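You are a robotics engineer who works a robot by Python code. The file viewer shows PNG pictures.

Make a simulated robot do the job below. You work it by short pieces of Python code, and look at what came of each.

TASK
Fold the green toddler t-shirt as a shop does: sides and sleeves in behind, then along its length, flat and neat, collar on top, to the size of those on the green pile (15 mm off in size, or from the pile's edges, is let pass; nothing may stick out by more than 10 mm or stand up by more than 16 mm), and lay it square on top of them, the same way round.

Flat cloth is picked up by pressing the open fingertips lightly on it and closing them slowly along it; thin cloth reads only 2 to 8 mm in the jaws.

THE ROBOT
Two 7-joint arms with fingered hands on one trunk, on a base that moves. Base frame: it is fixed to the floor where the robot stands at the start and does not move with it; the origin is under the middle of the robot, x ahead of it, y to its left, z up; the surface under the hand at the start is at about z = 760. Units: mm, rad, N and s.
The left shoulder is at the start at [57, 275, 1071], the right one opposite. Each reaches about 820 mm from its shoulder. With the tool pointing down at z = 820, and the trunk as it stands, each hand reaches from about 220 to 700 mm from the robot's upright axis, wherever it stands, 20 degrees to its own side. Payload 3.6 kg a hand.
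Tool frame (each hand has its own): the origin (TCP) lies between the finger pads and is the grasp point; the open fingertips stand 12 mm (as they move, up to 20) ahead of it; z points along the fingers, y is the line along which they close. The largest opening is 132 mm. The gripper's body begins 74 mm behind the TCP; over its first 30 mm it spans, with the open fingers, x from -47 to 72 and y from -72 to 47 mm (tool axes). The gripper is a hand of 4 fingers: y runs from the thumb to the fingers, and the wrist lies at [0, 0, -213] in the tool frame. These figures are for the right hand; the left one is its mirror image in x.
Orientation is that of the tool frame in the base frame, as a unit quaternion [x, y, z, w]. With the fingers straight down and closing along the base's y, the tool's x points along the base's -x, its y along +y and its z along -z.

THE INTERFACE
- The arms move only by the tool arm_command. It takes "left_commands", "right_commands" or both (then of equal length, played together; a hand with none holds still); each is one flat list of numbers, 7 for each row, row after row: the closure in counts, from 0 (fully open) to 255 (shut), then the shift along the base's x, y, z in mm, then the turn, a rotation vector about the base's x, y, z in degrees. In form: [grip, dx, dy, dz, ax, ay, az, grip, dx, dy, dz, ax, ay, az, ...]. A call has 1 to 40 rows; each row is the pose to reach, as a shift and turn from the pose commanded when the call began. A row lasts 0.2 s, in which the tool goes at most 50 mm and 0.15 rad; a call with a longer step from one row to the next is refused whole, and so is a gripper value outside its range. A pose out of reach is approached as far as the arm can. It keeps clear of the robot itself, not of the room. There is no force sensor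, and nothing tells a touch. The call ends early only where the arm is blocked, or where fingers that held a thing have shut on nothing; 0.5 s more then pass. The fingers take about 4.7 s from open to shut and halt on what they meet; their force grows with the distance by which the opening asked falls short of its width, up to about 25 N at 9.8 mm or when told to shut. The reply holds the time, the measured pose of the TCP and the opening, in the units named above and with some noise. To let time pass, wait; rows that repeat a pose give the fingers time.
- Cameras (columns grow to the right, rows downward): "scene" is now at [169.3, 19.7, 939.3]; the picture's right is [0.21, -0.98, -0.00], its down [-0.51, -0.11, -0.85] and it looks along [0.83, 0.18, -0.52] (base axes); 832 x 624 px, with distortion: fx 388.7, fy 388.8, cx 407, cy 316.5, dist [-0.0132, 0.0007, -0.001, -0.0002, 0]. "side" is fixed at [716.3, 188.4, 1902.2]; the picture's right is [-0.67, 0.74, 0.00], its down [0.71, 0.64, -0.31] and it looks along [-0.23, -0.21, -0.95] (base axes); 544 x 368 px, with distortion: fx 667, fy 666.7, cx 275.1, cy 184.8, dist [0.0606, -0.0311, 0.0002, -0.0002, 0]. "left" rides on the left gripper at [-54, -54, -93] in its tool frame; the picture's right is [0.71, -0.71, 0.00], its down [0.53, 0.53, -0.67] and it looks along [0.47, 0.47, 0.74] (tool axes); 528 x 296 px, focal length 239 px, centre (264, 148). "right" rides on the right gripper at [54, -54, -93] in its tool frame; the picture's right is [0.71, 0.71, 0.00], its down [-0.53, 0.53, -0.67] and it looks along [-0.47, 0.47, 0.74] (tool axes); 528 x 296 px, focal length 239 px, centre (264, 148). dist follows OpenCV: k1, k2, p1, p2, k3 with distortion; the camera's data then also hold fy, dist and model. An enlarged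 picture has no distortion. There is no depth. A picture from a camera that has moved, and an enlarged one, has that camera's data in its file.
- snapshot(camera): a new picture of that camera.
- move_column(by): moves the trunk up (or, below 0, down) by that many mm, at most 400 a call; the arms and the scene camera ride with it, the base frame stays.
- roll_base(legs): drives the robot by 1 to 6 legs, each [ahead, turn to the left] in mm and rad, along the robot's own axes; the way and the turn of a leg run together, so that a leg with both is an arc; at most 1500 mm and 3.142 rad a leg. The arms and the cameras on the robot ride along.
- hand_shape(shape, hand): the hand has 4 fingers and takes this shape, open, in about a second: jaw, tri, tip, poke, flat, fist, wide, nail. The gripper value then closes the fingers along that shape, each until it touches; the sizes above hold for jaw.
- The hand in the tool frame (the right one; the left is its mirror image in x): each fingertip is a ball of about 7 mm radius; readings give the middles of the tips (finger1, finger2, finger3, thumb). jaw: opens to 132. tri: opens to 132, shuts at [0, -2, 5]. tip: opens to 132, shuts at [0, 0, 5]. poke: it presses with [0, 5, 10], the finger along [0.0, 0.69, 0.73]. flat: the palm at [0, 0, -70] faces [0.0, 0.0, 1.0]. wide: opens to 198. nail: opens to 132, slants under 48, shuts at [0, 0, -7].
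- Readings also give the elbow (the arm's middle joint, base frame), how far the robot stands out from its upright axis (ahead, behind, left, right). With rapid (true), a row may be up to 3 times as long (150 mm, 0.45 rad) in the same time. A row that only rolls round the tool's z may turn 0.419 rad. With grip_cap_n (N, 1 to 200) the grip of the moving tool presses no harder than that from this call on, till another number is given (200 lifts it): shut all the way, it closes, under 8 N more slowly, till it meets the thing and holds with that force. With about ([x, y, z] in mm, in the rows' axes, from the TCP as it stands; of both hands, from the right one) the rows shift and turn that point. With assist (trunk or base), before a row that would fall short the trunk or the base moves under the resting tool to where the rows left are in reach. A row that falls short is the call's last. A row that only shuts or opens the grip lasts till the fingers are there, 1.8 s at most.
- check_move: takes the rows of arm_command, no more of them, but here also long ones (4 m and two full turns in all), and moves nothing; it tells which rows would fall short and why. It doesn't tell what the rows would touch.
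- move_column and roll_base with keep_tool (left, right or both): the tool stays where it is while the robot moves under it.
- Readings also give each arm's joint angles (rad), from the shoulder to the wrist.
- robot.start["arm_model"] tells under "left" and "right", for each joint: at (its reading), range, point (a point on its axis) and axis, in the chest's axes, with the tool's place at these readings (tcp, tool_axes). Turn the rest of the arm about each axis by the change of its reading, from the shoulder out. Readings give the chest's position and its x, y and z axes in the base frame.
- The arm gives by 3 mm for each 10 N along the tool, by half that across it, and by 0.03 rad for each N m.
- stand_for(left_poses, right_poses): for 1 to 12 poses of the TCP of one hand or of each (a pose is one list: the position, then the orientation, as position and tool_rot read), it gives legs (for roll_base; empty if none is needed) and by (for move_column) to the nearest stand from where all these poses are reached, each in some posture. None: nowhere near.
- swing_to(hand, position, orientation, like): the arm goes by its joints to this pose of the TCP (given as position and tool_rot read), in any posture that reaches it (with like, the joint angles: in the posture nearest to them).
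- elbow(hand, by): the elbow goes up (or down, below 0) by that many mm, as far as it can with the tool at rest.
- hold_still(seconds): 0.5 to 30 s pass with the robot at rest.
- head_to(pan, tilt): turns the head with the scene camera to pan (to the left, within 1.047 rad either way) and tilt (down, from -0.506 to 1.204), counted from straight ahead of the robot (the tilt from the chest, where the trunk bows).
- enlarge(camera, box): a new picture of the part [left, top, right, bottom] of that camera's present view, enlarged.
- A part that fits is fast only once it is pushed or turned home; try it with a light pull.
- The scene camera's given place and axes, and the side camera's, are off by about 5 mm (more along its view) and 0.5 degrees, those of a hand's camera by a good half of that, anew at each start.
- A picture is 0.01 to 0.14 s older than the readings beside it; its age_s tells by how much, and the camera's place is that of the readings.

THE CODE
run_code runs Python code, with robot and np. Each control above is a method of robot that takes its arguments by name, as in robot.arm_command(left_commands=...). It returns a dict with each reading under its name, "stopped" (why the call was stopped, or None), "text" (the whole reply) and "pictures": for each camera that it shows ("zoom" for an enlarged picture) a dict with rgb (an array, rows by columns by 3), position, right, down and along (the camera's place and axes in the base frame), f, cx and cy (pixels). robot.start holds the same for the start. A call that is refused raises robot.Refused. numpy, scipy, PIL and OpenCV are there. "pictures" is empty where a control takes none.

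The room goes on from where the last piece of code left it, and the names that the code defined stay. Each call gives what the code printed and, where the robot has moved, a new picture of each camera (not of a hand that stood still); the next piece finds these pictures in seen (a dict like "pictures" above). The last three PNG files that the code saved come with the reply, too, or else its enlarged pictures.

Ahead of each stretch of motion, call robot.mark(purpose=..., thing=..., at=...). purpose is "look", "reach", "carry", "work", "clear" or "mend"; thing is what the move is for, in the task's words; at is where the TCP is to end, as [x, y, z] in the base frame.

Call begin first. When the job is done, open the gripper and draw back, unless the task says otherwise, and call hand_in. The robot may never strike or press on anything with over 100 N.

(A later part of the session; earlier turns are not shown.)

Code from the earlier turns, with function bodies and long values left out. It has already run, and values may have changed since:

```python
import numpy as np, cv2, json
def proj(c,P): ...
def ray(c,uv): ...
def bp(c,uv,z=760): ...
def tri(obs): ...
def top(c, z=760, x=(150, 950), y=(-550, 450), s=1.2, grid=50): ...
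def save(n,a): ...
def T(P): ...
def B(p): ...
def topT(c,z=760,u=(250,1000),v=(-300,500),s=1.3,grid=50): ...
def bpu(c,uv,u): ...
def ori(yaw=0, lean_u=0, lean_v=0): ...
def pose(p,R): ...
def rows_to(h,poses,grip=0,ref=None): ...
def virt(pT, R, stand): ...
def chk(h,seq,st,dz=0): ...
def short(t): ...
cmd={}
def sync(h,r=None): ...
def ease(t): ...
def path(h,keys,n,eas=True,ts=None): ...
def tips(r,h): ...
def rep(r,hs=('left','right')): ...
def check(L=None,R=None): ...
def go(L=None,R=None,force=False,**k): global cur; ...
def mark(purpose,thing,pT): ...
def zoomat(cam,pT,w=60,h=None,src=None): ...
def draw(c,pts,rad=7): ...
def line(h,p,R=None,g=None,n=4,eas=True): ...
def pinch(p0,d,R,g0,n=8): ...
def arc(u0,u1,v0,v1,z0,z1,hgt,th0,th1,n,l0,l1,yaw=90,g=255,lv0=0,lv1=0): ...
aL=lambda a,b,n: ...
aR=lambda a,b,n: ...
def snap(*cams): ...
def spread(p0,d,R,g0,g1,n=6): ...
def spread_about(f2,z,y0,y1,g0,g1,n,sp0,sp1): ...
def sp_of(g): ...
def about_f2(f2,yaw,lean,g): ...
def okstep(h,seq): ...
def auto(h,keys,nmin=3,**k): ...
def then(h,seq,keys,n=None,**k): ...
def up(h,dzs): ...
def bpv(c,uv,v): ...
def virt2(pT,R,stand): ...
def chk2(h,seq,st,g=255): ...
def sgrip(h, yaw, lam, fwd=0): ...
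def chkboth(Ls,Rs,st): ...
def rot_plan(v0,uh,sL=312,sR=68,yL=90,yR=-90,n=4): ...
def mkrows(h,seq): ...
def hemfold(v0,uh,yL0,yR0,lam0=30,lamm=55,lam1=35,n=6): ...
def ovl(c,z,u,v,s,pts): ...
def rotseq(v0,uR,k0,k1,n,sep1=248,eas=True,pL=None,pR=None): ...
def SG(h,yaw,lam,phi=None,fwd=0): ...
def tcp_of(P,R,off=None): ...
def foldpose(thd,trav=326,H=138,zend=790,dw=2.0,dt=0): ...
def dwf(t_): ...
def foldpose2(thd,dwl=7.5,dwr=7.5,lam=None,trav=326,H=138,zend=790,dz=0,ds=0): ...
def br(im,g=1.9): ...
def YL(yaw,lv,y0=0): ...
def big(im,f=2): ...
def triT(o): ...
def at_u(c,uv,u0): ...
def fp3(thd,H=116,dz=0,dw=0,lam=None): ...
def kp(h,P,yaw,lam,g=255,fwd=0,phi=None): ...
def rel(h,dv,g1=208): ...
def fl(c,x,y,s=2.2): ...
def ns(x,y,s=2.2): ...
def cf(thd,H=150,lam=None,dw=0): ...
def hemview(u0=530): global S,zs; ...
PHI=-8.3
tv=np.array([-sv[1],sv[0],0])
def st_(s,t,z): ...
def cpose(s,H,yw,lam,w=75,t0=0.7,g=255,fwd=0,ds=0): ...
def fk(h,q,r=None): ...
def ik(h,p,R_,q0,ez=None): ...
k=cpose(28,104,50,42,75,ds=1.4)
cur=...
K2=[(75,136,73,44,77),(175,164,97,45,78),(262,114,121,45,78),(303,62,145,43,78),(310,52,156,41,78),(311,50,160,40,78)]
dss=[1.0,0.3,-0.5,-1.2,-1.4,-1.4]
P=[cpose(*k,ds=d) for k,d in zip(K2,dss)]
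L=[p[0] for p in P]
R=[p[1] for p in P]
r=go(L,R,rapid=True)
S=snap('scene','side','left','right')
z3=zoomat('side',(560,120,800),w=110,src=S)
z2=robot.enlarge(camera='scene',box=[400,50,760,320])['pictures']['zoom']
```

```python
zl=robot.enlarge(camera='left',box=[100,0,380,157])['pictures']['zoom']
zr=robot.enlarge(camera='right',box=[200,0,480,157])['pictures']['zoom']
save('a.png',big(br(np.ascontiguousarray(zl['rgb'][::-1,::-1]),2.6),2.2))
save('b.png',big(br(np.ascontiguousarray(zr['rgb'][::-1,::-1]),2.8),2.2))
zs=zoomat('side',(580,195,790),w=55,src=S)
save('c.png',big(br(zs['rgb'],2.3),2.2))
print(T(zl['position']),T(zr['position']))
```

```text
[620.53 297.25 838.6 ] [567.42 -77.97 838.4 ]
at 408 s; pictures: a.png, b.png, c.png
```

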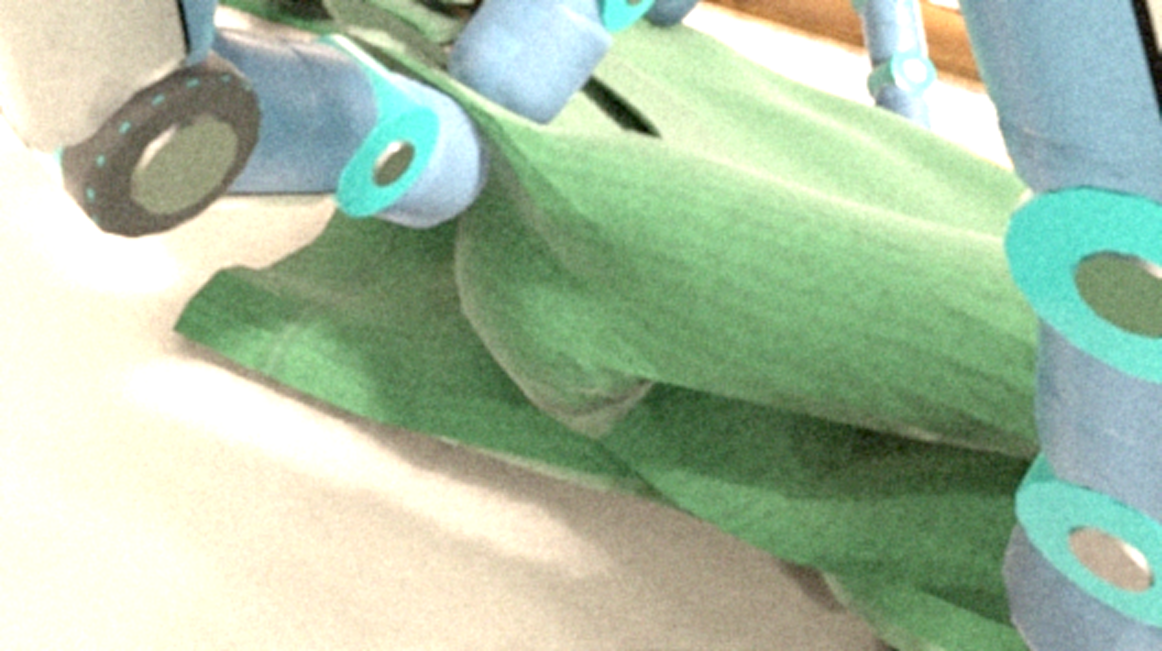

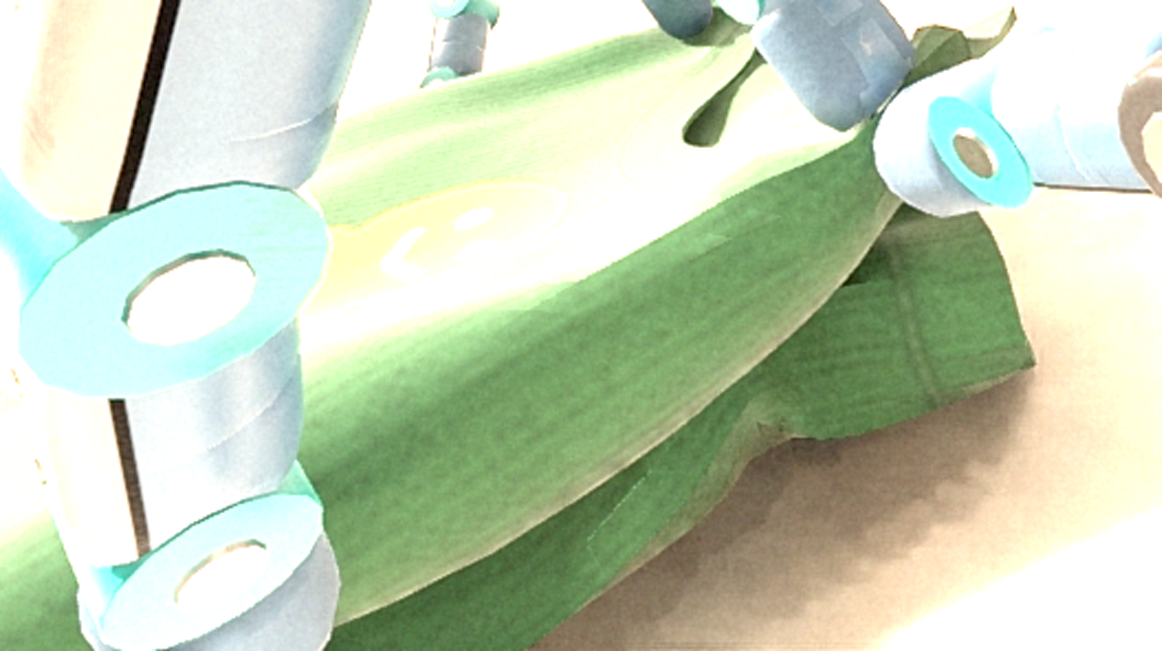

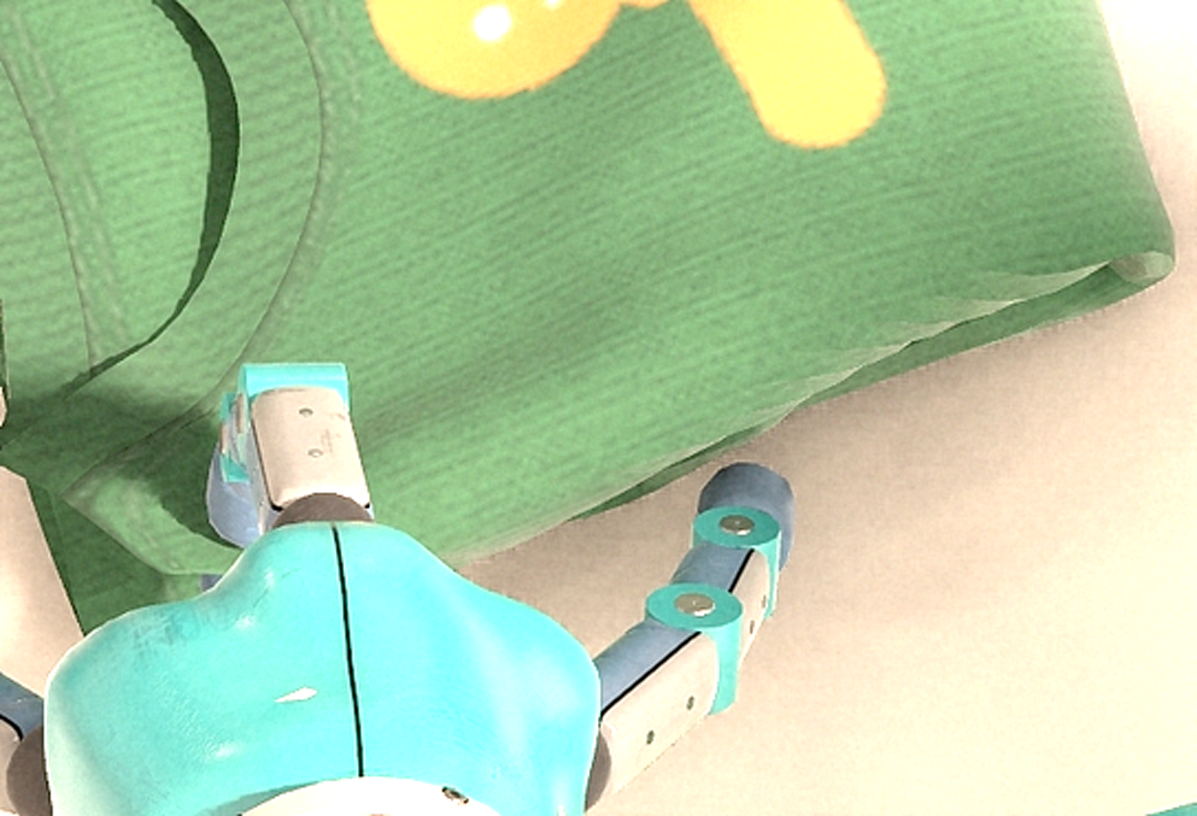

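```python
def handpts(h,p,R_,g,sq=None):
    sq=(g>=254) if sq is None else sq
    sp=sp_of(g)/2;pts=[]
    def seg(a,b,r0,r1,n=6):
        for k in np.linspace(0,1,n): pts.append((*(np.array(a)*(1-k)+np.array(b)*k),r0*(1-k)+r1*k))
    for s_ in (1,-1):
        kn=(0,s_*(49+(sp-7)*0.45),-32+(sp-7)*0.1)
        seg((0,s_*37,-78),kn,11,10.5);seg(kn,(0,s_*sp,5),10,7.2)
        if sq: seg((s_*37,0,-78),(s_*66,0,-40),11,10);seg((s_*66,0,-40),(s_*77,0,4),10,7.2)
        else: seg((s_*37,0,-78),(s_*97,0,-8),11,7.2,10)
    for z_ in (-86,-110):
        for a in np.arange(0,360,30): pts.append((40*np.cos(np.radians(a)),40*np.sin(np.radians(a)),z_,12))
    pts.append(((54 if h=='right' else -54),-54,-100,20));pts.append((0,0,-160,45));pts.append((0,0,-213,58))
    pts=np.array(pts,float)
    return np.asarray(p)+T(R_.apply(pts[:,:3])),pts[:,3]
def boxd(P,lo,hi): 
    d=np.maximum(np.array(lo)-P,P-np.array(hi));return np.linalg.norm(np.maximum(d,0),axis=1)+np.minimum(d.max(1),0)
OBS={'pile0':((670,-175,760),(868,-3,780)),'pile1':((670,-180,780),(870,-10,799)),'pile2':((683,-185,799),(880,-16,820)),'table':((272,-900,700),(947,448,760)),'wall':((947,-900,700),(1100,900,2000)),'shelf':((715,-900,1125),(947,-205,1170)),'jar':((768,-280,760),(830,-222,855))}
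def clear(h,seq,names=None):
    out={}
    for i,(p,R_,g) in enumerate(seq):
        P,r_=handpts(h,p,R_,g)
        for n,(lo,hi) in OBS.items():
            if names and n not in names: continue
            d=(boxd(P,lo,hi)-r_).min()
            if n not in out or d<out[n][0]: out[n]=(round(float(d),1),i)
    return {k:v for k,v in out.items() if v[0]<40}
kf=cpose(317,33,172,38,76,t0=0,ds=1.5)
L=path('left',[kf[0]],4);R=path('right',[kf[1]],4)
def opn(p,R_,g1,n=3,k=0.8):
    y=T(R_.apply([0,1,0]));d=(sp_of(g1)-sp_of(255))/2*k
    return [(p+y*d*i/n,R_,255+(g1-255)*i/n) for i in range(1,n+1)]
L+=opn(*kf[0][:2],224);R+=opn(*kf[1][:2],224)
L+=[L[-1]];R+=[R[-1]]
L=then('left',L,[(L[-1][0]+tv*20+[0,0,1],SG('left',176,38),224),(L[-1][0]+tv*40+[-15,0,45],SG('left',178,40),215)],7)
R=then('right',R,[(R[-1][0]-tv*18+[-6,0,1],SG('right',8,36,PHI+13),224),(R[-1][0]-tv*30+[-30,0,50],SG('right',6,32,PHI+15),215)],7)
print(okstep('left',L),okstep('right',R),clear('left',L),clear('right',R));print(check(L,R))
print(clear('right',[cmd['right']]))
```

```text
True True {'table': (18.0, 3)} {'pile0': (30.0, 3), 'pile1': (22.6, 3), 'pile2': (13.5, 3), 'table': (18.0, 3)}
every row is in reach
{'pile1': (36.5, 0), 'pile2': (36.9, 0), 'table': (24.8, 0)}
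at 408 s; pictures: scene, side
```

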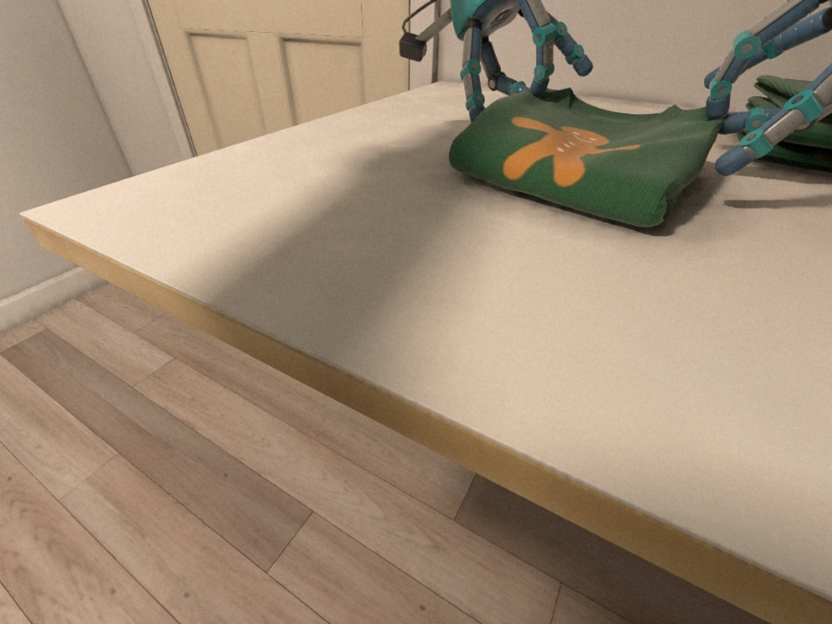

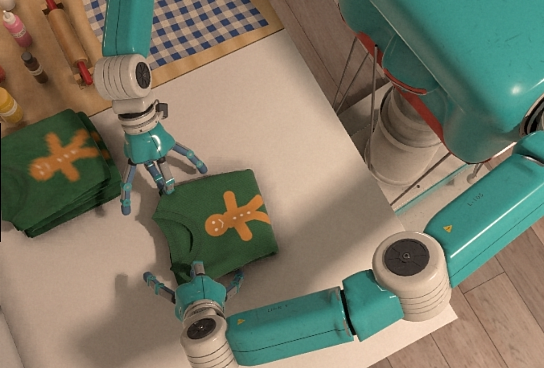

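```python
r=go(L[:4],R[:4])
mark('clear','green toddler t-shirt (shoulder corners)',L[-1][0])
r=go(L[4:],R[4:])
def packview(c=(565,120),z=785):
    global S,z3
    S=snap('scene','side','left','right')
    z3=zoomat('side',(c[0],c[1],z),w=112,src=S)
    save('a.png',br(topT(z3,z,u=(c[0]-125,c[0]+125),v=(c[1]-125,c[1]+125),s=4,grid=20),1.7))
    z2=zoomat('scene',(c[0]-30,c[1],z),w=170,src=S)
    save('c.png',big(br(z2['rgb'],1.7),1.3))
    save('b.png',np.vstack([big(br(np.ascontiguousarray(S['left']['rgb'][::-1,::-1]),2.0),2),big(br(np.ascontiguousarray(S['right']['rgb'][::-1,::-1]),2.0),2)]))
    return z2
z2=packview()
```

```text
stopped: None t 408.9
left tcp [644.88 177.49 795.2 ] err [1.11 0.09 0.2 ] rot err 0.001 gap 11.3 
   f2 [644.43 175.07 797.77] th [646.15 181.39 786.44] tool [0.4, 3.5, -0.5] [-0.5, -8.6, 4.4] 
   q [1.682, 0.408, -1.829, 0.438, -0.374, 1.381, 1.34] elbow [ 378.02  336.32 1008.8 ]
right tcp [618.49  29.69 795.4 ] err [-0.02 -0.9   0.4 ] rot err 0.007 gap 12.9 
   f2 [618.12  34.13 797.82] th [618.82  24.71 788.61] tool [0.3, 5.0, 0.8] [0.1, -8.1, 2.3] 
   q [1.47, 0.782, -1.304, 1.412, 1.855, -0.862, -0.663] elbow [ 428.6  -333.73  995.  ]
stopped: None t 411.5
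left tcp [634.07 212.09 844.1 ] err [ 1.13 -0.07  0.19] rot err 0.010 gap 17.6 
   f2 [631.62 196.61 849.9 ] th [635.92 220.55 828.79] tool [0.3, 15.7, 5.7] [0.0, -16.5, 6.1] 
   q [1.751, 0.604, -1.815, 0.665, -0.354, 1.368, 1.475] elbow [ 366.61  387.31 1049.1 ]
right tcp [583.74   4.54 849.1 ] err [-0.29 -1.45  0.19] rot err 0.003 gap 19.9 
   f2 [579.56  21.51 854.33] th [587.06  -7.24 835.83] tool [0.3, 17.6, 4.8] [-0.1, -17.4, 4.8] 
   q [1.559, 0.845, -1.251, 1.454, 1.977, -1.134, -0.831] elbow [ 426.57 -342.69 1028.9 ]
at 411 s; pictures: scene, right, left, side, a.png, c.png, b.png
```

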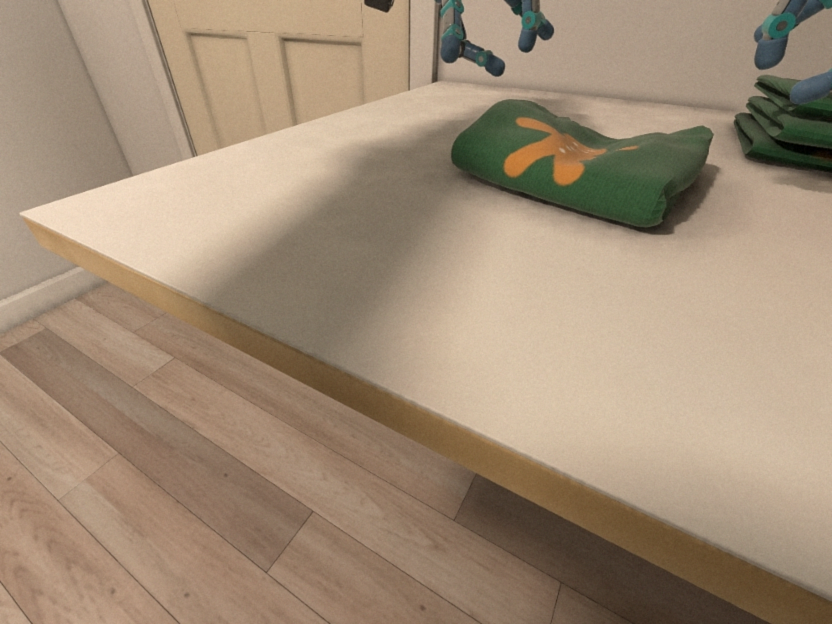

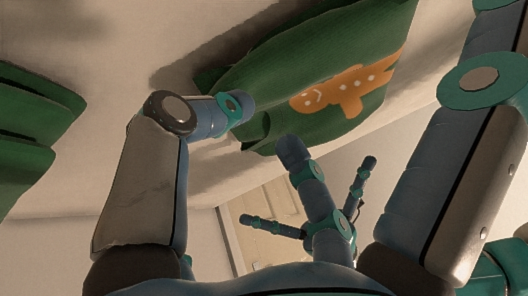

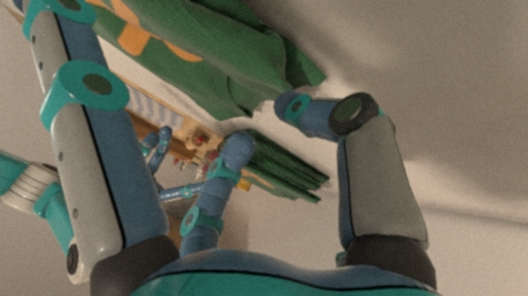

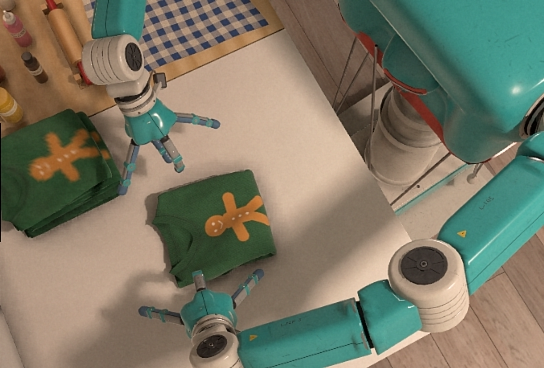

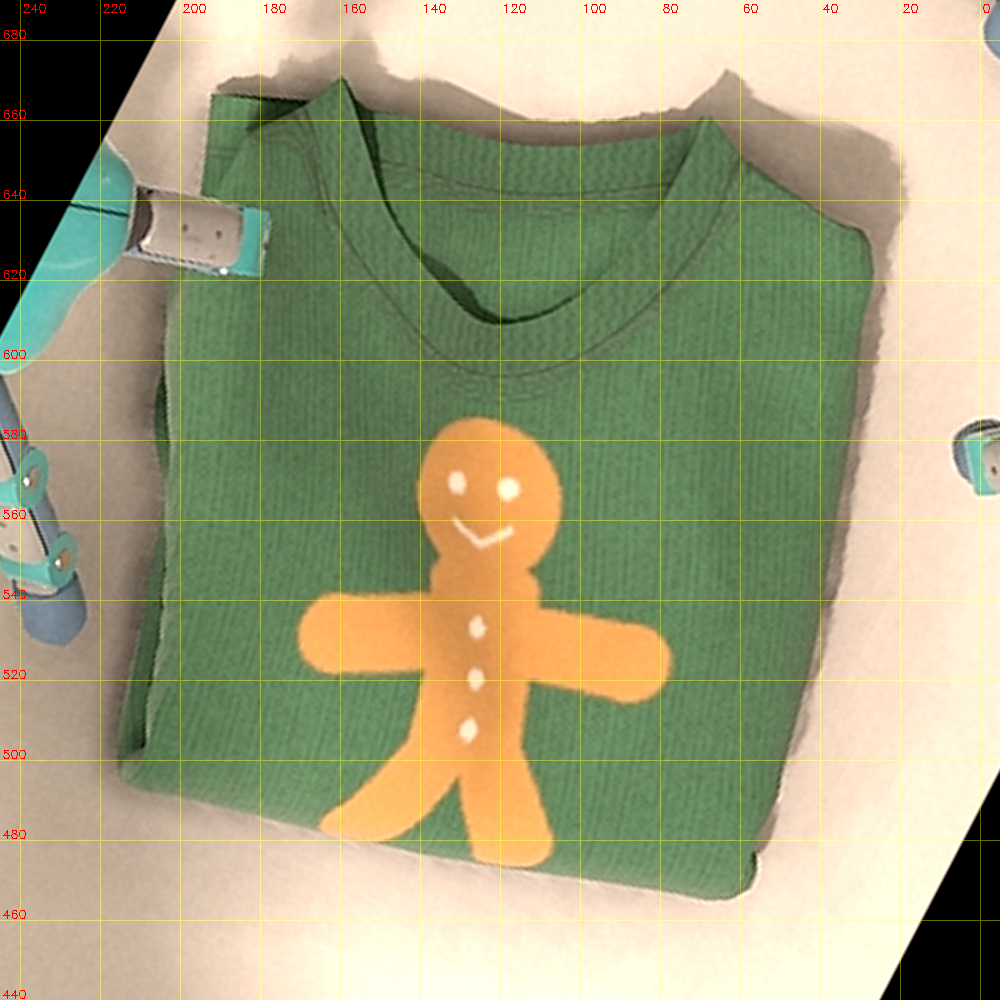

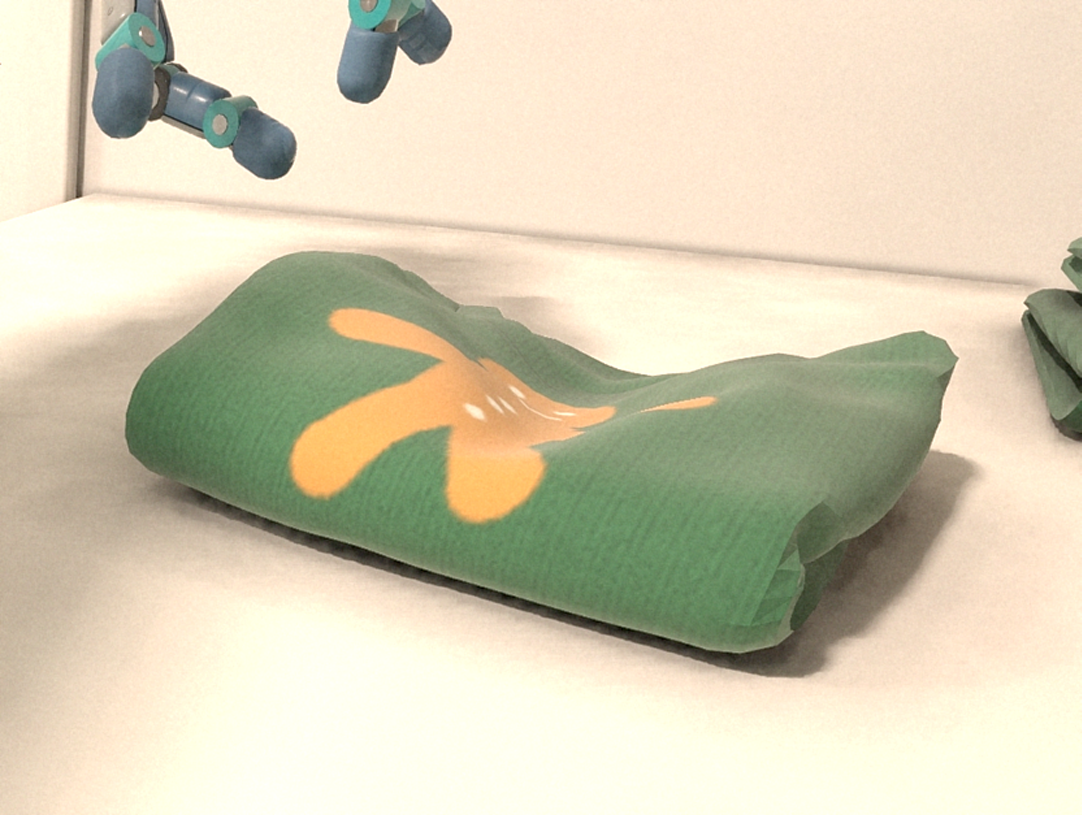

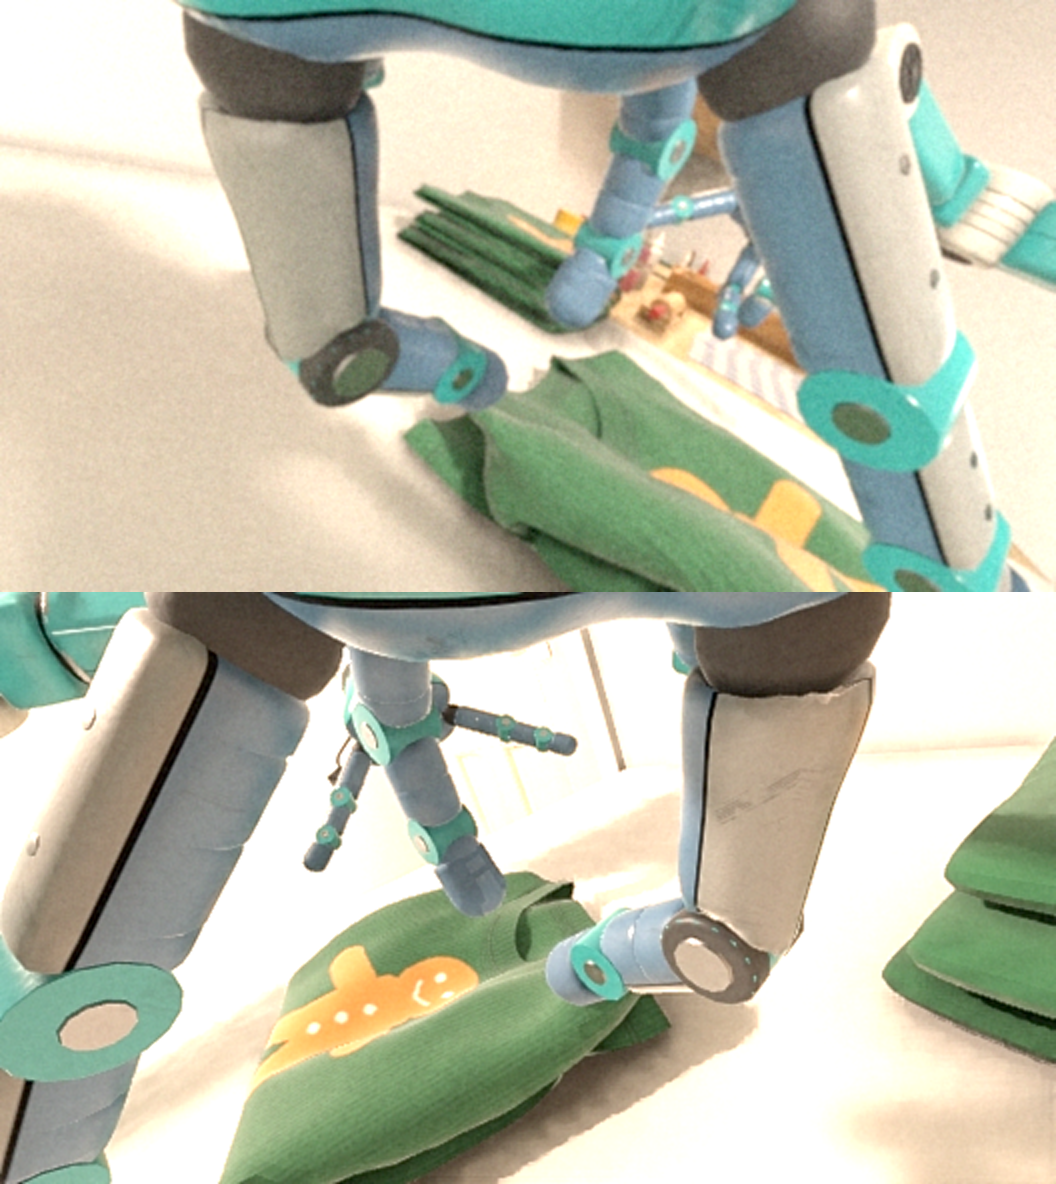

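```python
def sd_(u,v,z=785): return (z3,proj(z3,B((u,v,z))))
def sc_(x,y,c=None,s=1.3): return (c or z2,(x/s,y/s))
for n,a,b in [('L hand tip',(531,170.5),(329,320)),('R hand tip',(524,77.5),(717,402)),('button3',(507.5,128),(474,412)),('button1',(533,126),(509,405)),('eye L',(569,131),(517,393)),('L foot',(483,164),(325,497)),('R foot',(473,117),(480,521)),('R shoulder',(631,29),(945,340))]:
    print(n,triT([sd_(*a),sc_(*b)]))
for n,(x,y) in dict(Ltop=(330,252),Rtop=(780,354),foldR=(815,505),foldL=(150,370)).items():
    print(n,[at_u(z2,(x/1.3,y/1.3),u_).round() for u_ in (480,510,550,590,620)])
```

```text
L hand tip (array([531.91, 174.79, 801.16]), array([0.7, 0.7]))
R hand tip (array([524.8 ,  80.73, 795.63]), array([0., 0.]))
button3 (array([507.94, 129.77, 790.57]), array([0.3, 0.3]))
button1 (array([533.11, 126.36, 786.51]), array([0., 0.]))
eye L (array([568.82, 130.05, 780.58]), array([0.2, 0.2]))
L foot (array([482.5 , 158.21, 772.62]), array([3., 3.]))
R foot (array([472.01, 116.24, 778.44]), array([1., 1.]))
R shoulder (array([630.85,  32.65, 793.26]), array([0.7, 0.7]))
Ltop [array([480., 163., 826.]), array([510., 172., 820.]), array([550., 183., 813.]), array([590., 195., 806.]), array([620., 204., 801.])]
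Rtop [array([480.,  72., 816.]), array([510.,  72., 810.]), array([550.,  72., 802.]), array([590.,  71., 793.]), array([620.,  71., 787.])]
foldR [array([480.,  57., 790.]), array([510.,  55., 781.]), array([550.,  52., 769.]), array([590.,  49., 758.]), array([620.,  47., 749.])]
foldL [array([480., 202., 797.]), array([510., 215., 788.]), array([550., 233., 777.]), array([590., 250., 766.]), array([620., 263., 758.])]
at 411 s; pictures: none, as the robot has not moved
```

```python
def hp(h,s,t,z,lam,yw=0,g=255,fwd=0,az=0):
    # thumb-outside pose; s,t in the packet frame (true), az turns the whole hand about the vertical
    R_=SG(h,180-yw if h=='left' else yw,lam,PHI+az,fwd)
    return (st_(s,t,z)+[0,-7.5 if h=='left' else -2,0],R_,g)
L=path('left',[hp('left',215,55,835,39,g=250),hp('left',177,37,812,39),hp('left',176,37,786,39)],11)
R=path('right',[hp('right',210,-55,835,39,g=250),hp('right',174,-37,812,39),hp('right',173,-37,786,39)],11)
L+=[hp('left',176,37,z_,39) for z_ in (782,779.5,779.5,779.5)];R+=[hp('right',173,-37,z_,39) for z_ in (782,779.5,779.5,779.5)]
print(okstep('left',L),okstep('right',R),clear('left',L),clear('right',R))
mark('work','green toddler t-shirt (press the fold flat)',L[-1][0])
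r=go(L,R)
S=snap('scene')
z2=zoomat('scene',(500,130,785),w=170,src=S)
save('c.png',big(br(z2['rgb'],1.7),1.3))
```

```text
True True {'table': (3.2, 14)} {'table': (3.2, 14)}
stopped: None t 415.0
left tcp [498.2  158.26 781.6 ] err [1.2  0.05 2.1 ] rot err 0.006 gap 0.0 
   f2 [497.52 152.1  780.34] th [498.06 159.34 777.51] tool [0.2, 4.0, 4.9] [-0.3, -3.4, 2.5] 
   q [1.836, 0.88, -1.967, 1.618, -0.431, 0.712, 1.696] elbow [ 329.58  456.69 1093.9 ]
right tcp [483.   89.8 781.3] err [-0.35 -1.11  1.8 ] rot err 0.005 gap 0.0 
   f2 [484.09  97.18 780.55] th [483.55  91.39 777.23] tool [0.0, 5.3, 5.3] [-0.3, -1.3, 4.2] 
   q [1.538, 0.77, -1.466, 1.901, 1.36, -0.679, 0.216] elbow [ 431.53 -324.02 1012.  ]
at 415 s; pictures: scene, right, left, side, c.png
```

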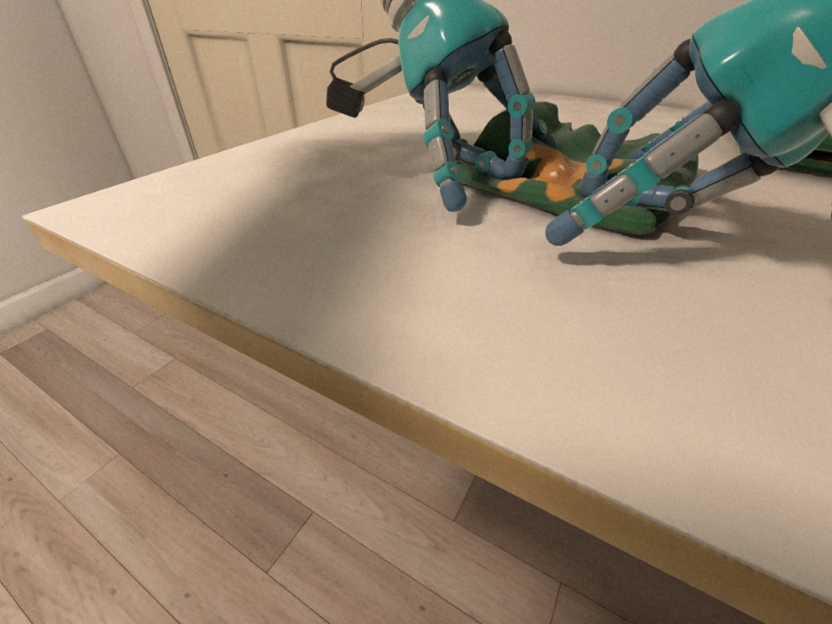

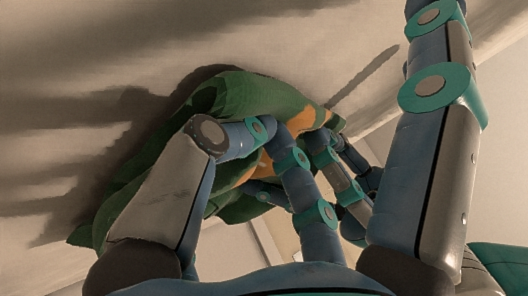

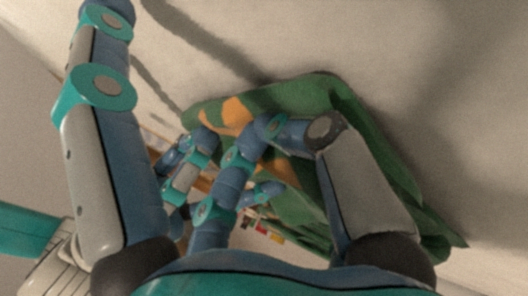

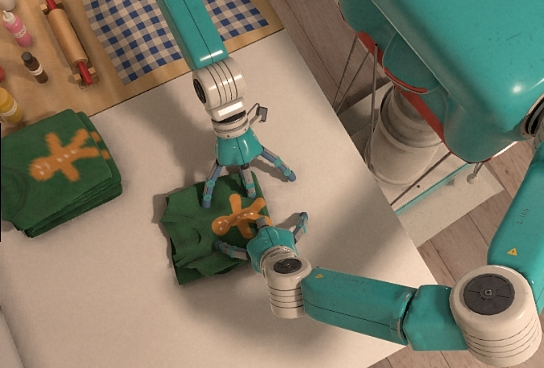

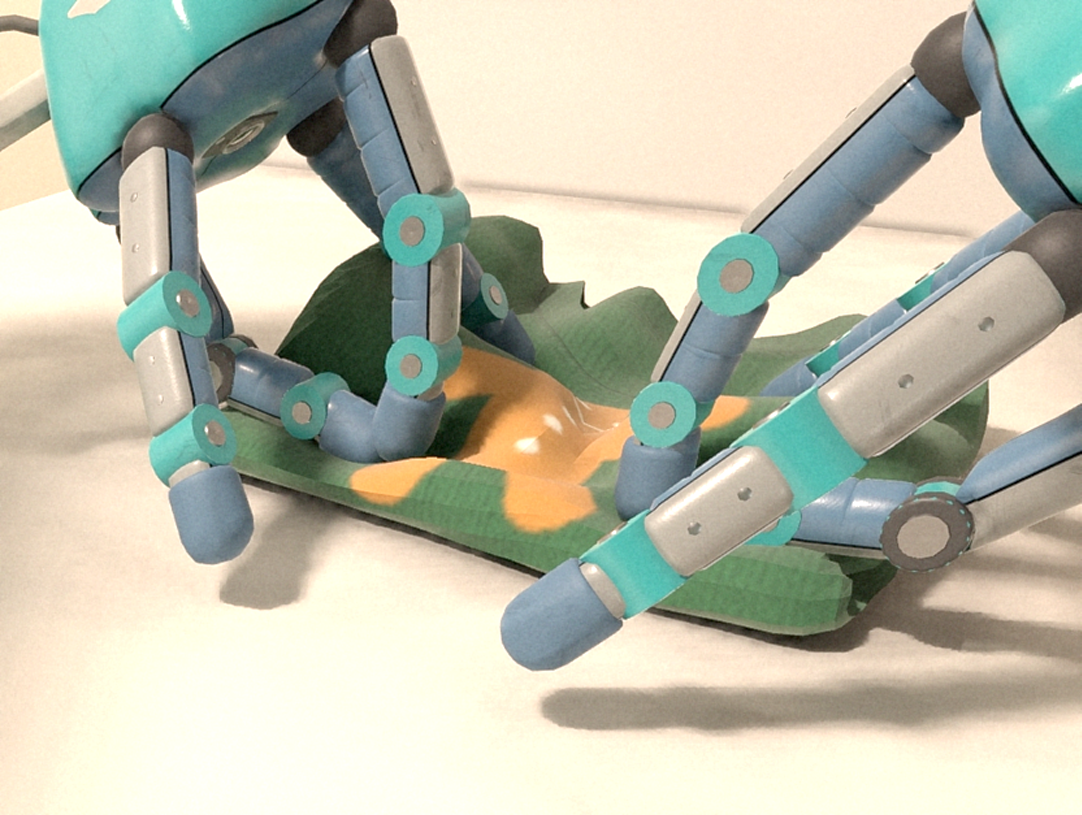

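```python
L=path('left',[hp('left',176,37,805,39),hp('left',185,55,835,39,g=250),hp('left',240,125,845,41,g=230)],10)
R=path('right',[hp('right',173,-37,805,39),hp('right',180,-55,835,39,g=250),hp('right',220,-120,850,39,g=230,az=8)],10)
print(okstep('left',L),okstep('right',R),clear('left',L),clear('right',R))
mark('clear','green toddler t-shirt',L[-1][0])
r=go(L,R)
z2=packview()
```

```text
True True {'table': (11.9, 0)} {'table': (12.1, 0)}
stopped: None t 417.5
left tcp [573.62 236.2  845.8 ] err [0.59 0.15 0.8 ] rot err 0.003 gap 10.9 
   f2 [572.19 222.77 849.33] th [574.9  242.09 832.75] tool [0.5, 12.5, 6.2] [0.4, -13.1, 5.9] 
   q [1.812, 0.892, -1.876, 1.18, -0.351, 1.15, 1.543] elbow [ 328.16  460.54 1089.1 ]
right tcp [517.95   0.9  849.8 ] err [ 0.07 -1.1  -0.2 ] rot err 0.007 gap 13.3 
   f2 [517.9   14.24 853.86] th [518.37  -6.07 837.78] tool [0.1, 12.9, 5.3] [-0.5, -13.0, 4.9] 
   q [1.508, 1.037, -1.281, 1.866, 1.885, -0.859, -0.414] elbow [ 401.23 -399.21 1034.9 ]
at 417 s; pictures: scene, right, left, side, a.png, c.png, b.png
```

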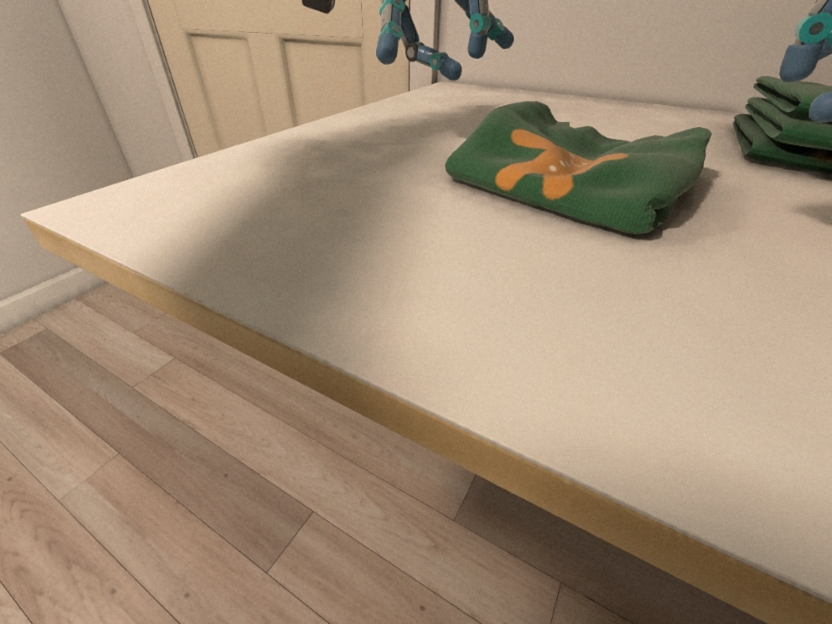

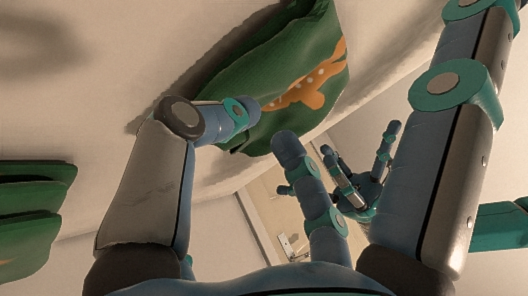

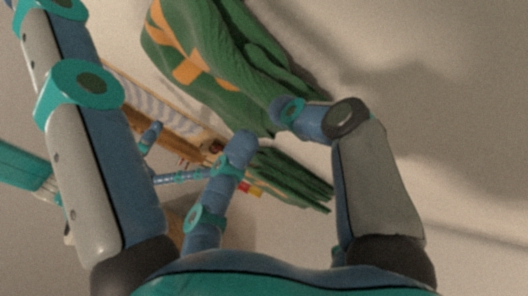

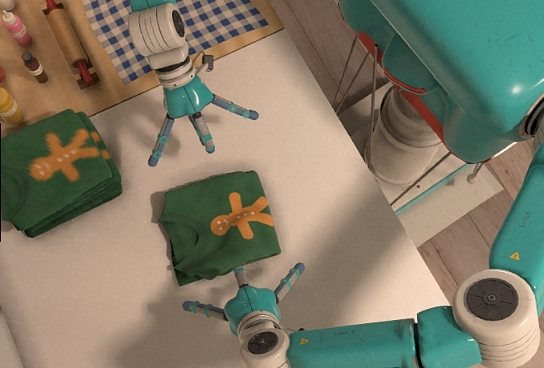

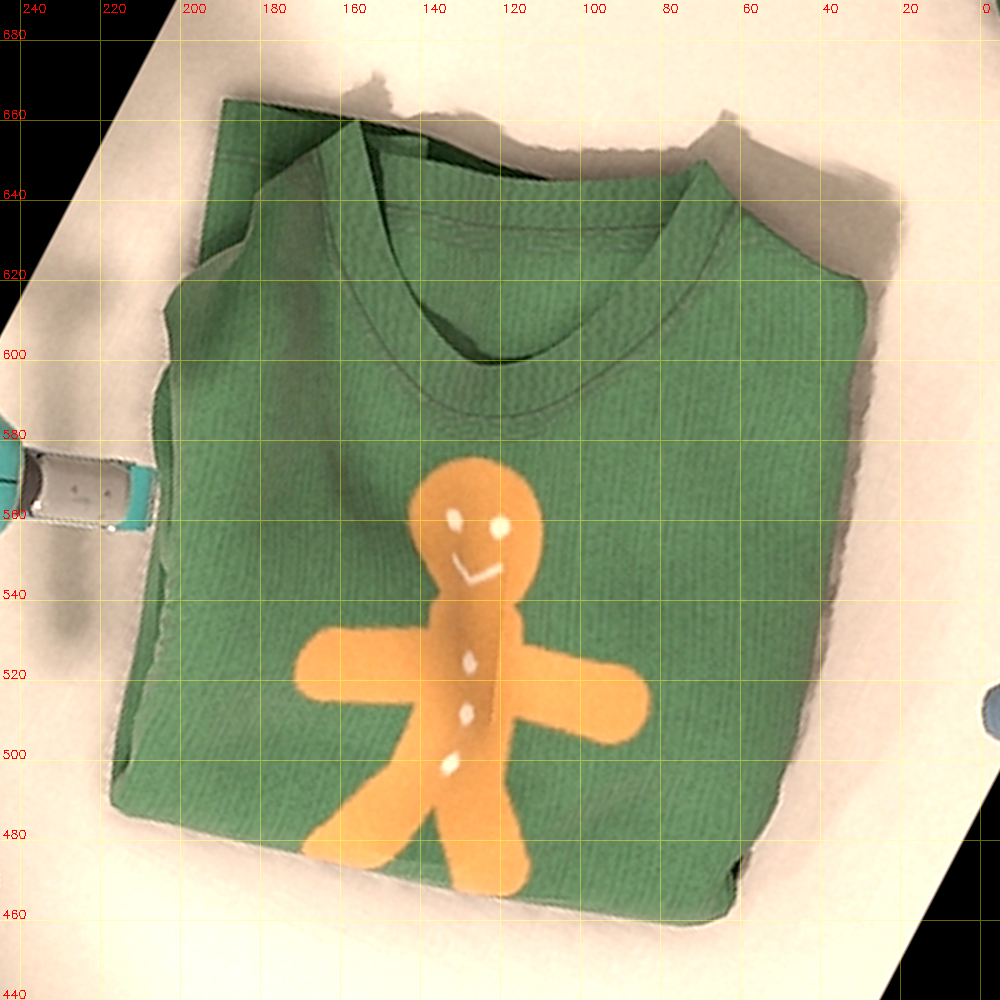

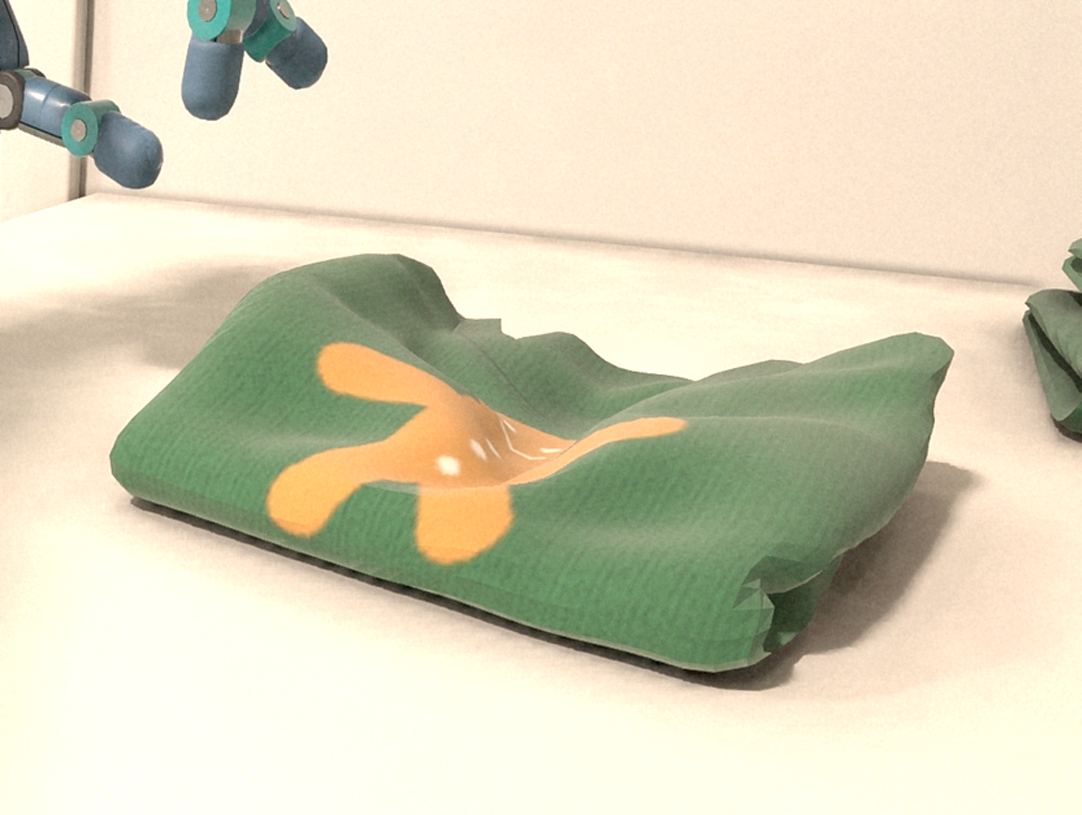

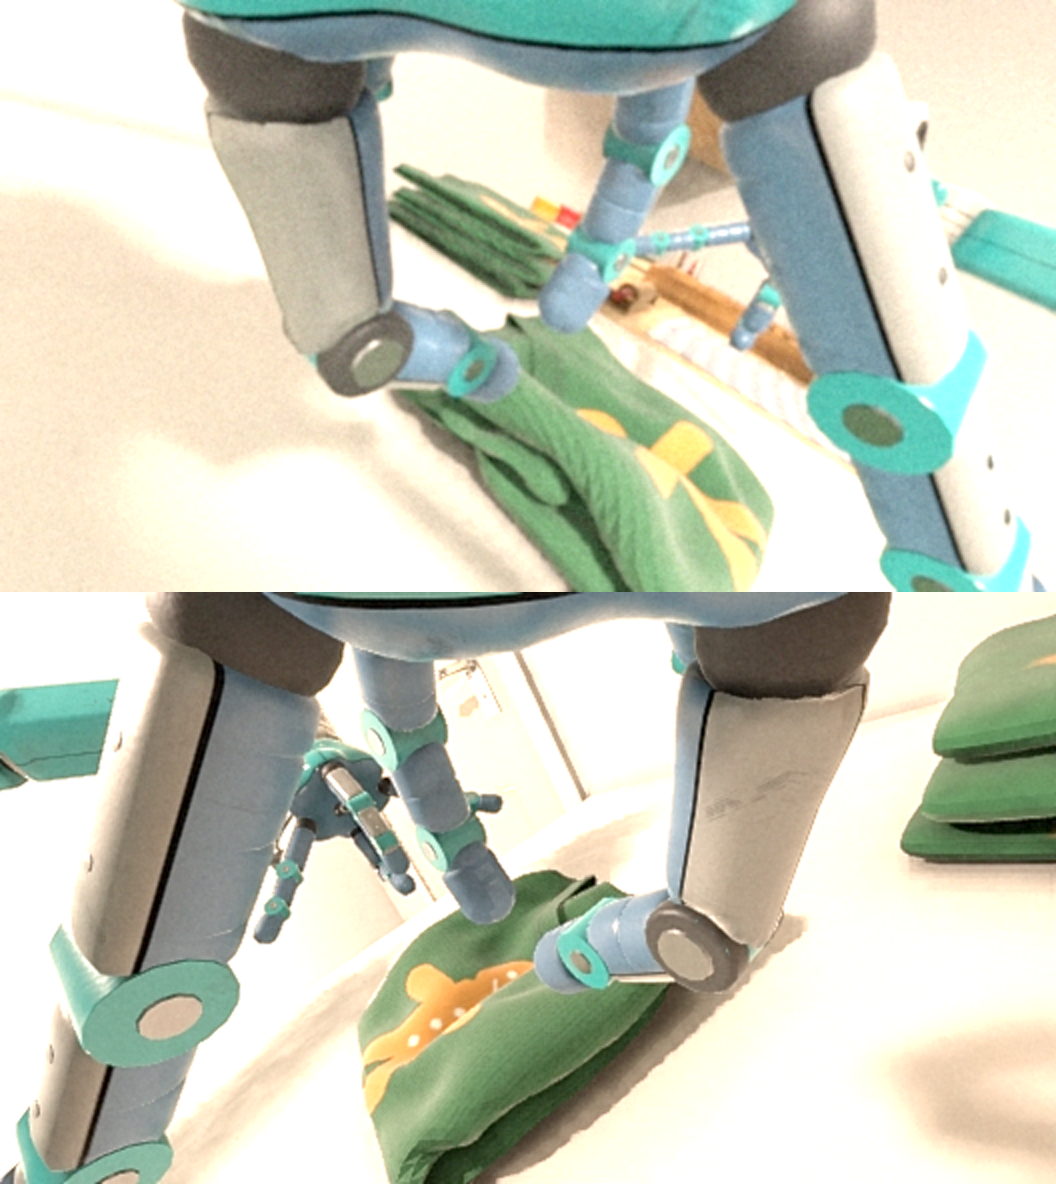

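```python
zl=robot.enlarge(camera='left',box=[130,0,350,150])['pictures']['zoom']
zr=robot.enlarge(camera='right',box=[130,0,370,165])['pictures']['zoom']
save('a.png',big(br(np.ascontiguousarray(zl['rgb'][::-1,::-1]),2.4),2.4))
save('b.png',big(br(np.ascontiguousarray(zr['rgb'][::-1,::-1]),2.6),2.4))
zs=zoomat('side',(590,190,785),w=55,src=S)
save('c.png',big(br(zs['rgb'],2.3),2.2))
print(T(zl['position']),T(zr['position']),zl['rgb'].shape)
```

```text
[534.24 343.82 880.8 ] [464.35 -99.59 888.3 ] (296, 528, 3)
at 417 s; pictures: a.png, b.png, c.png
```

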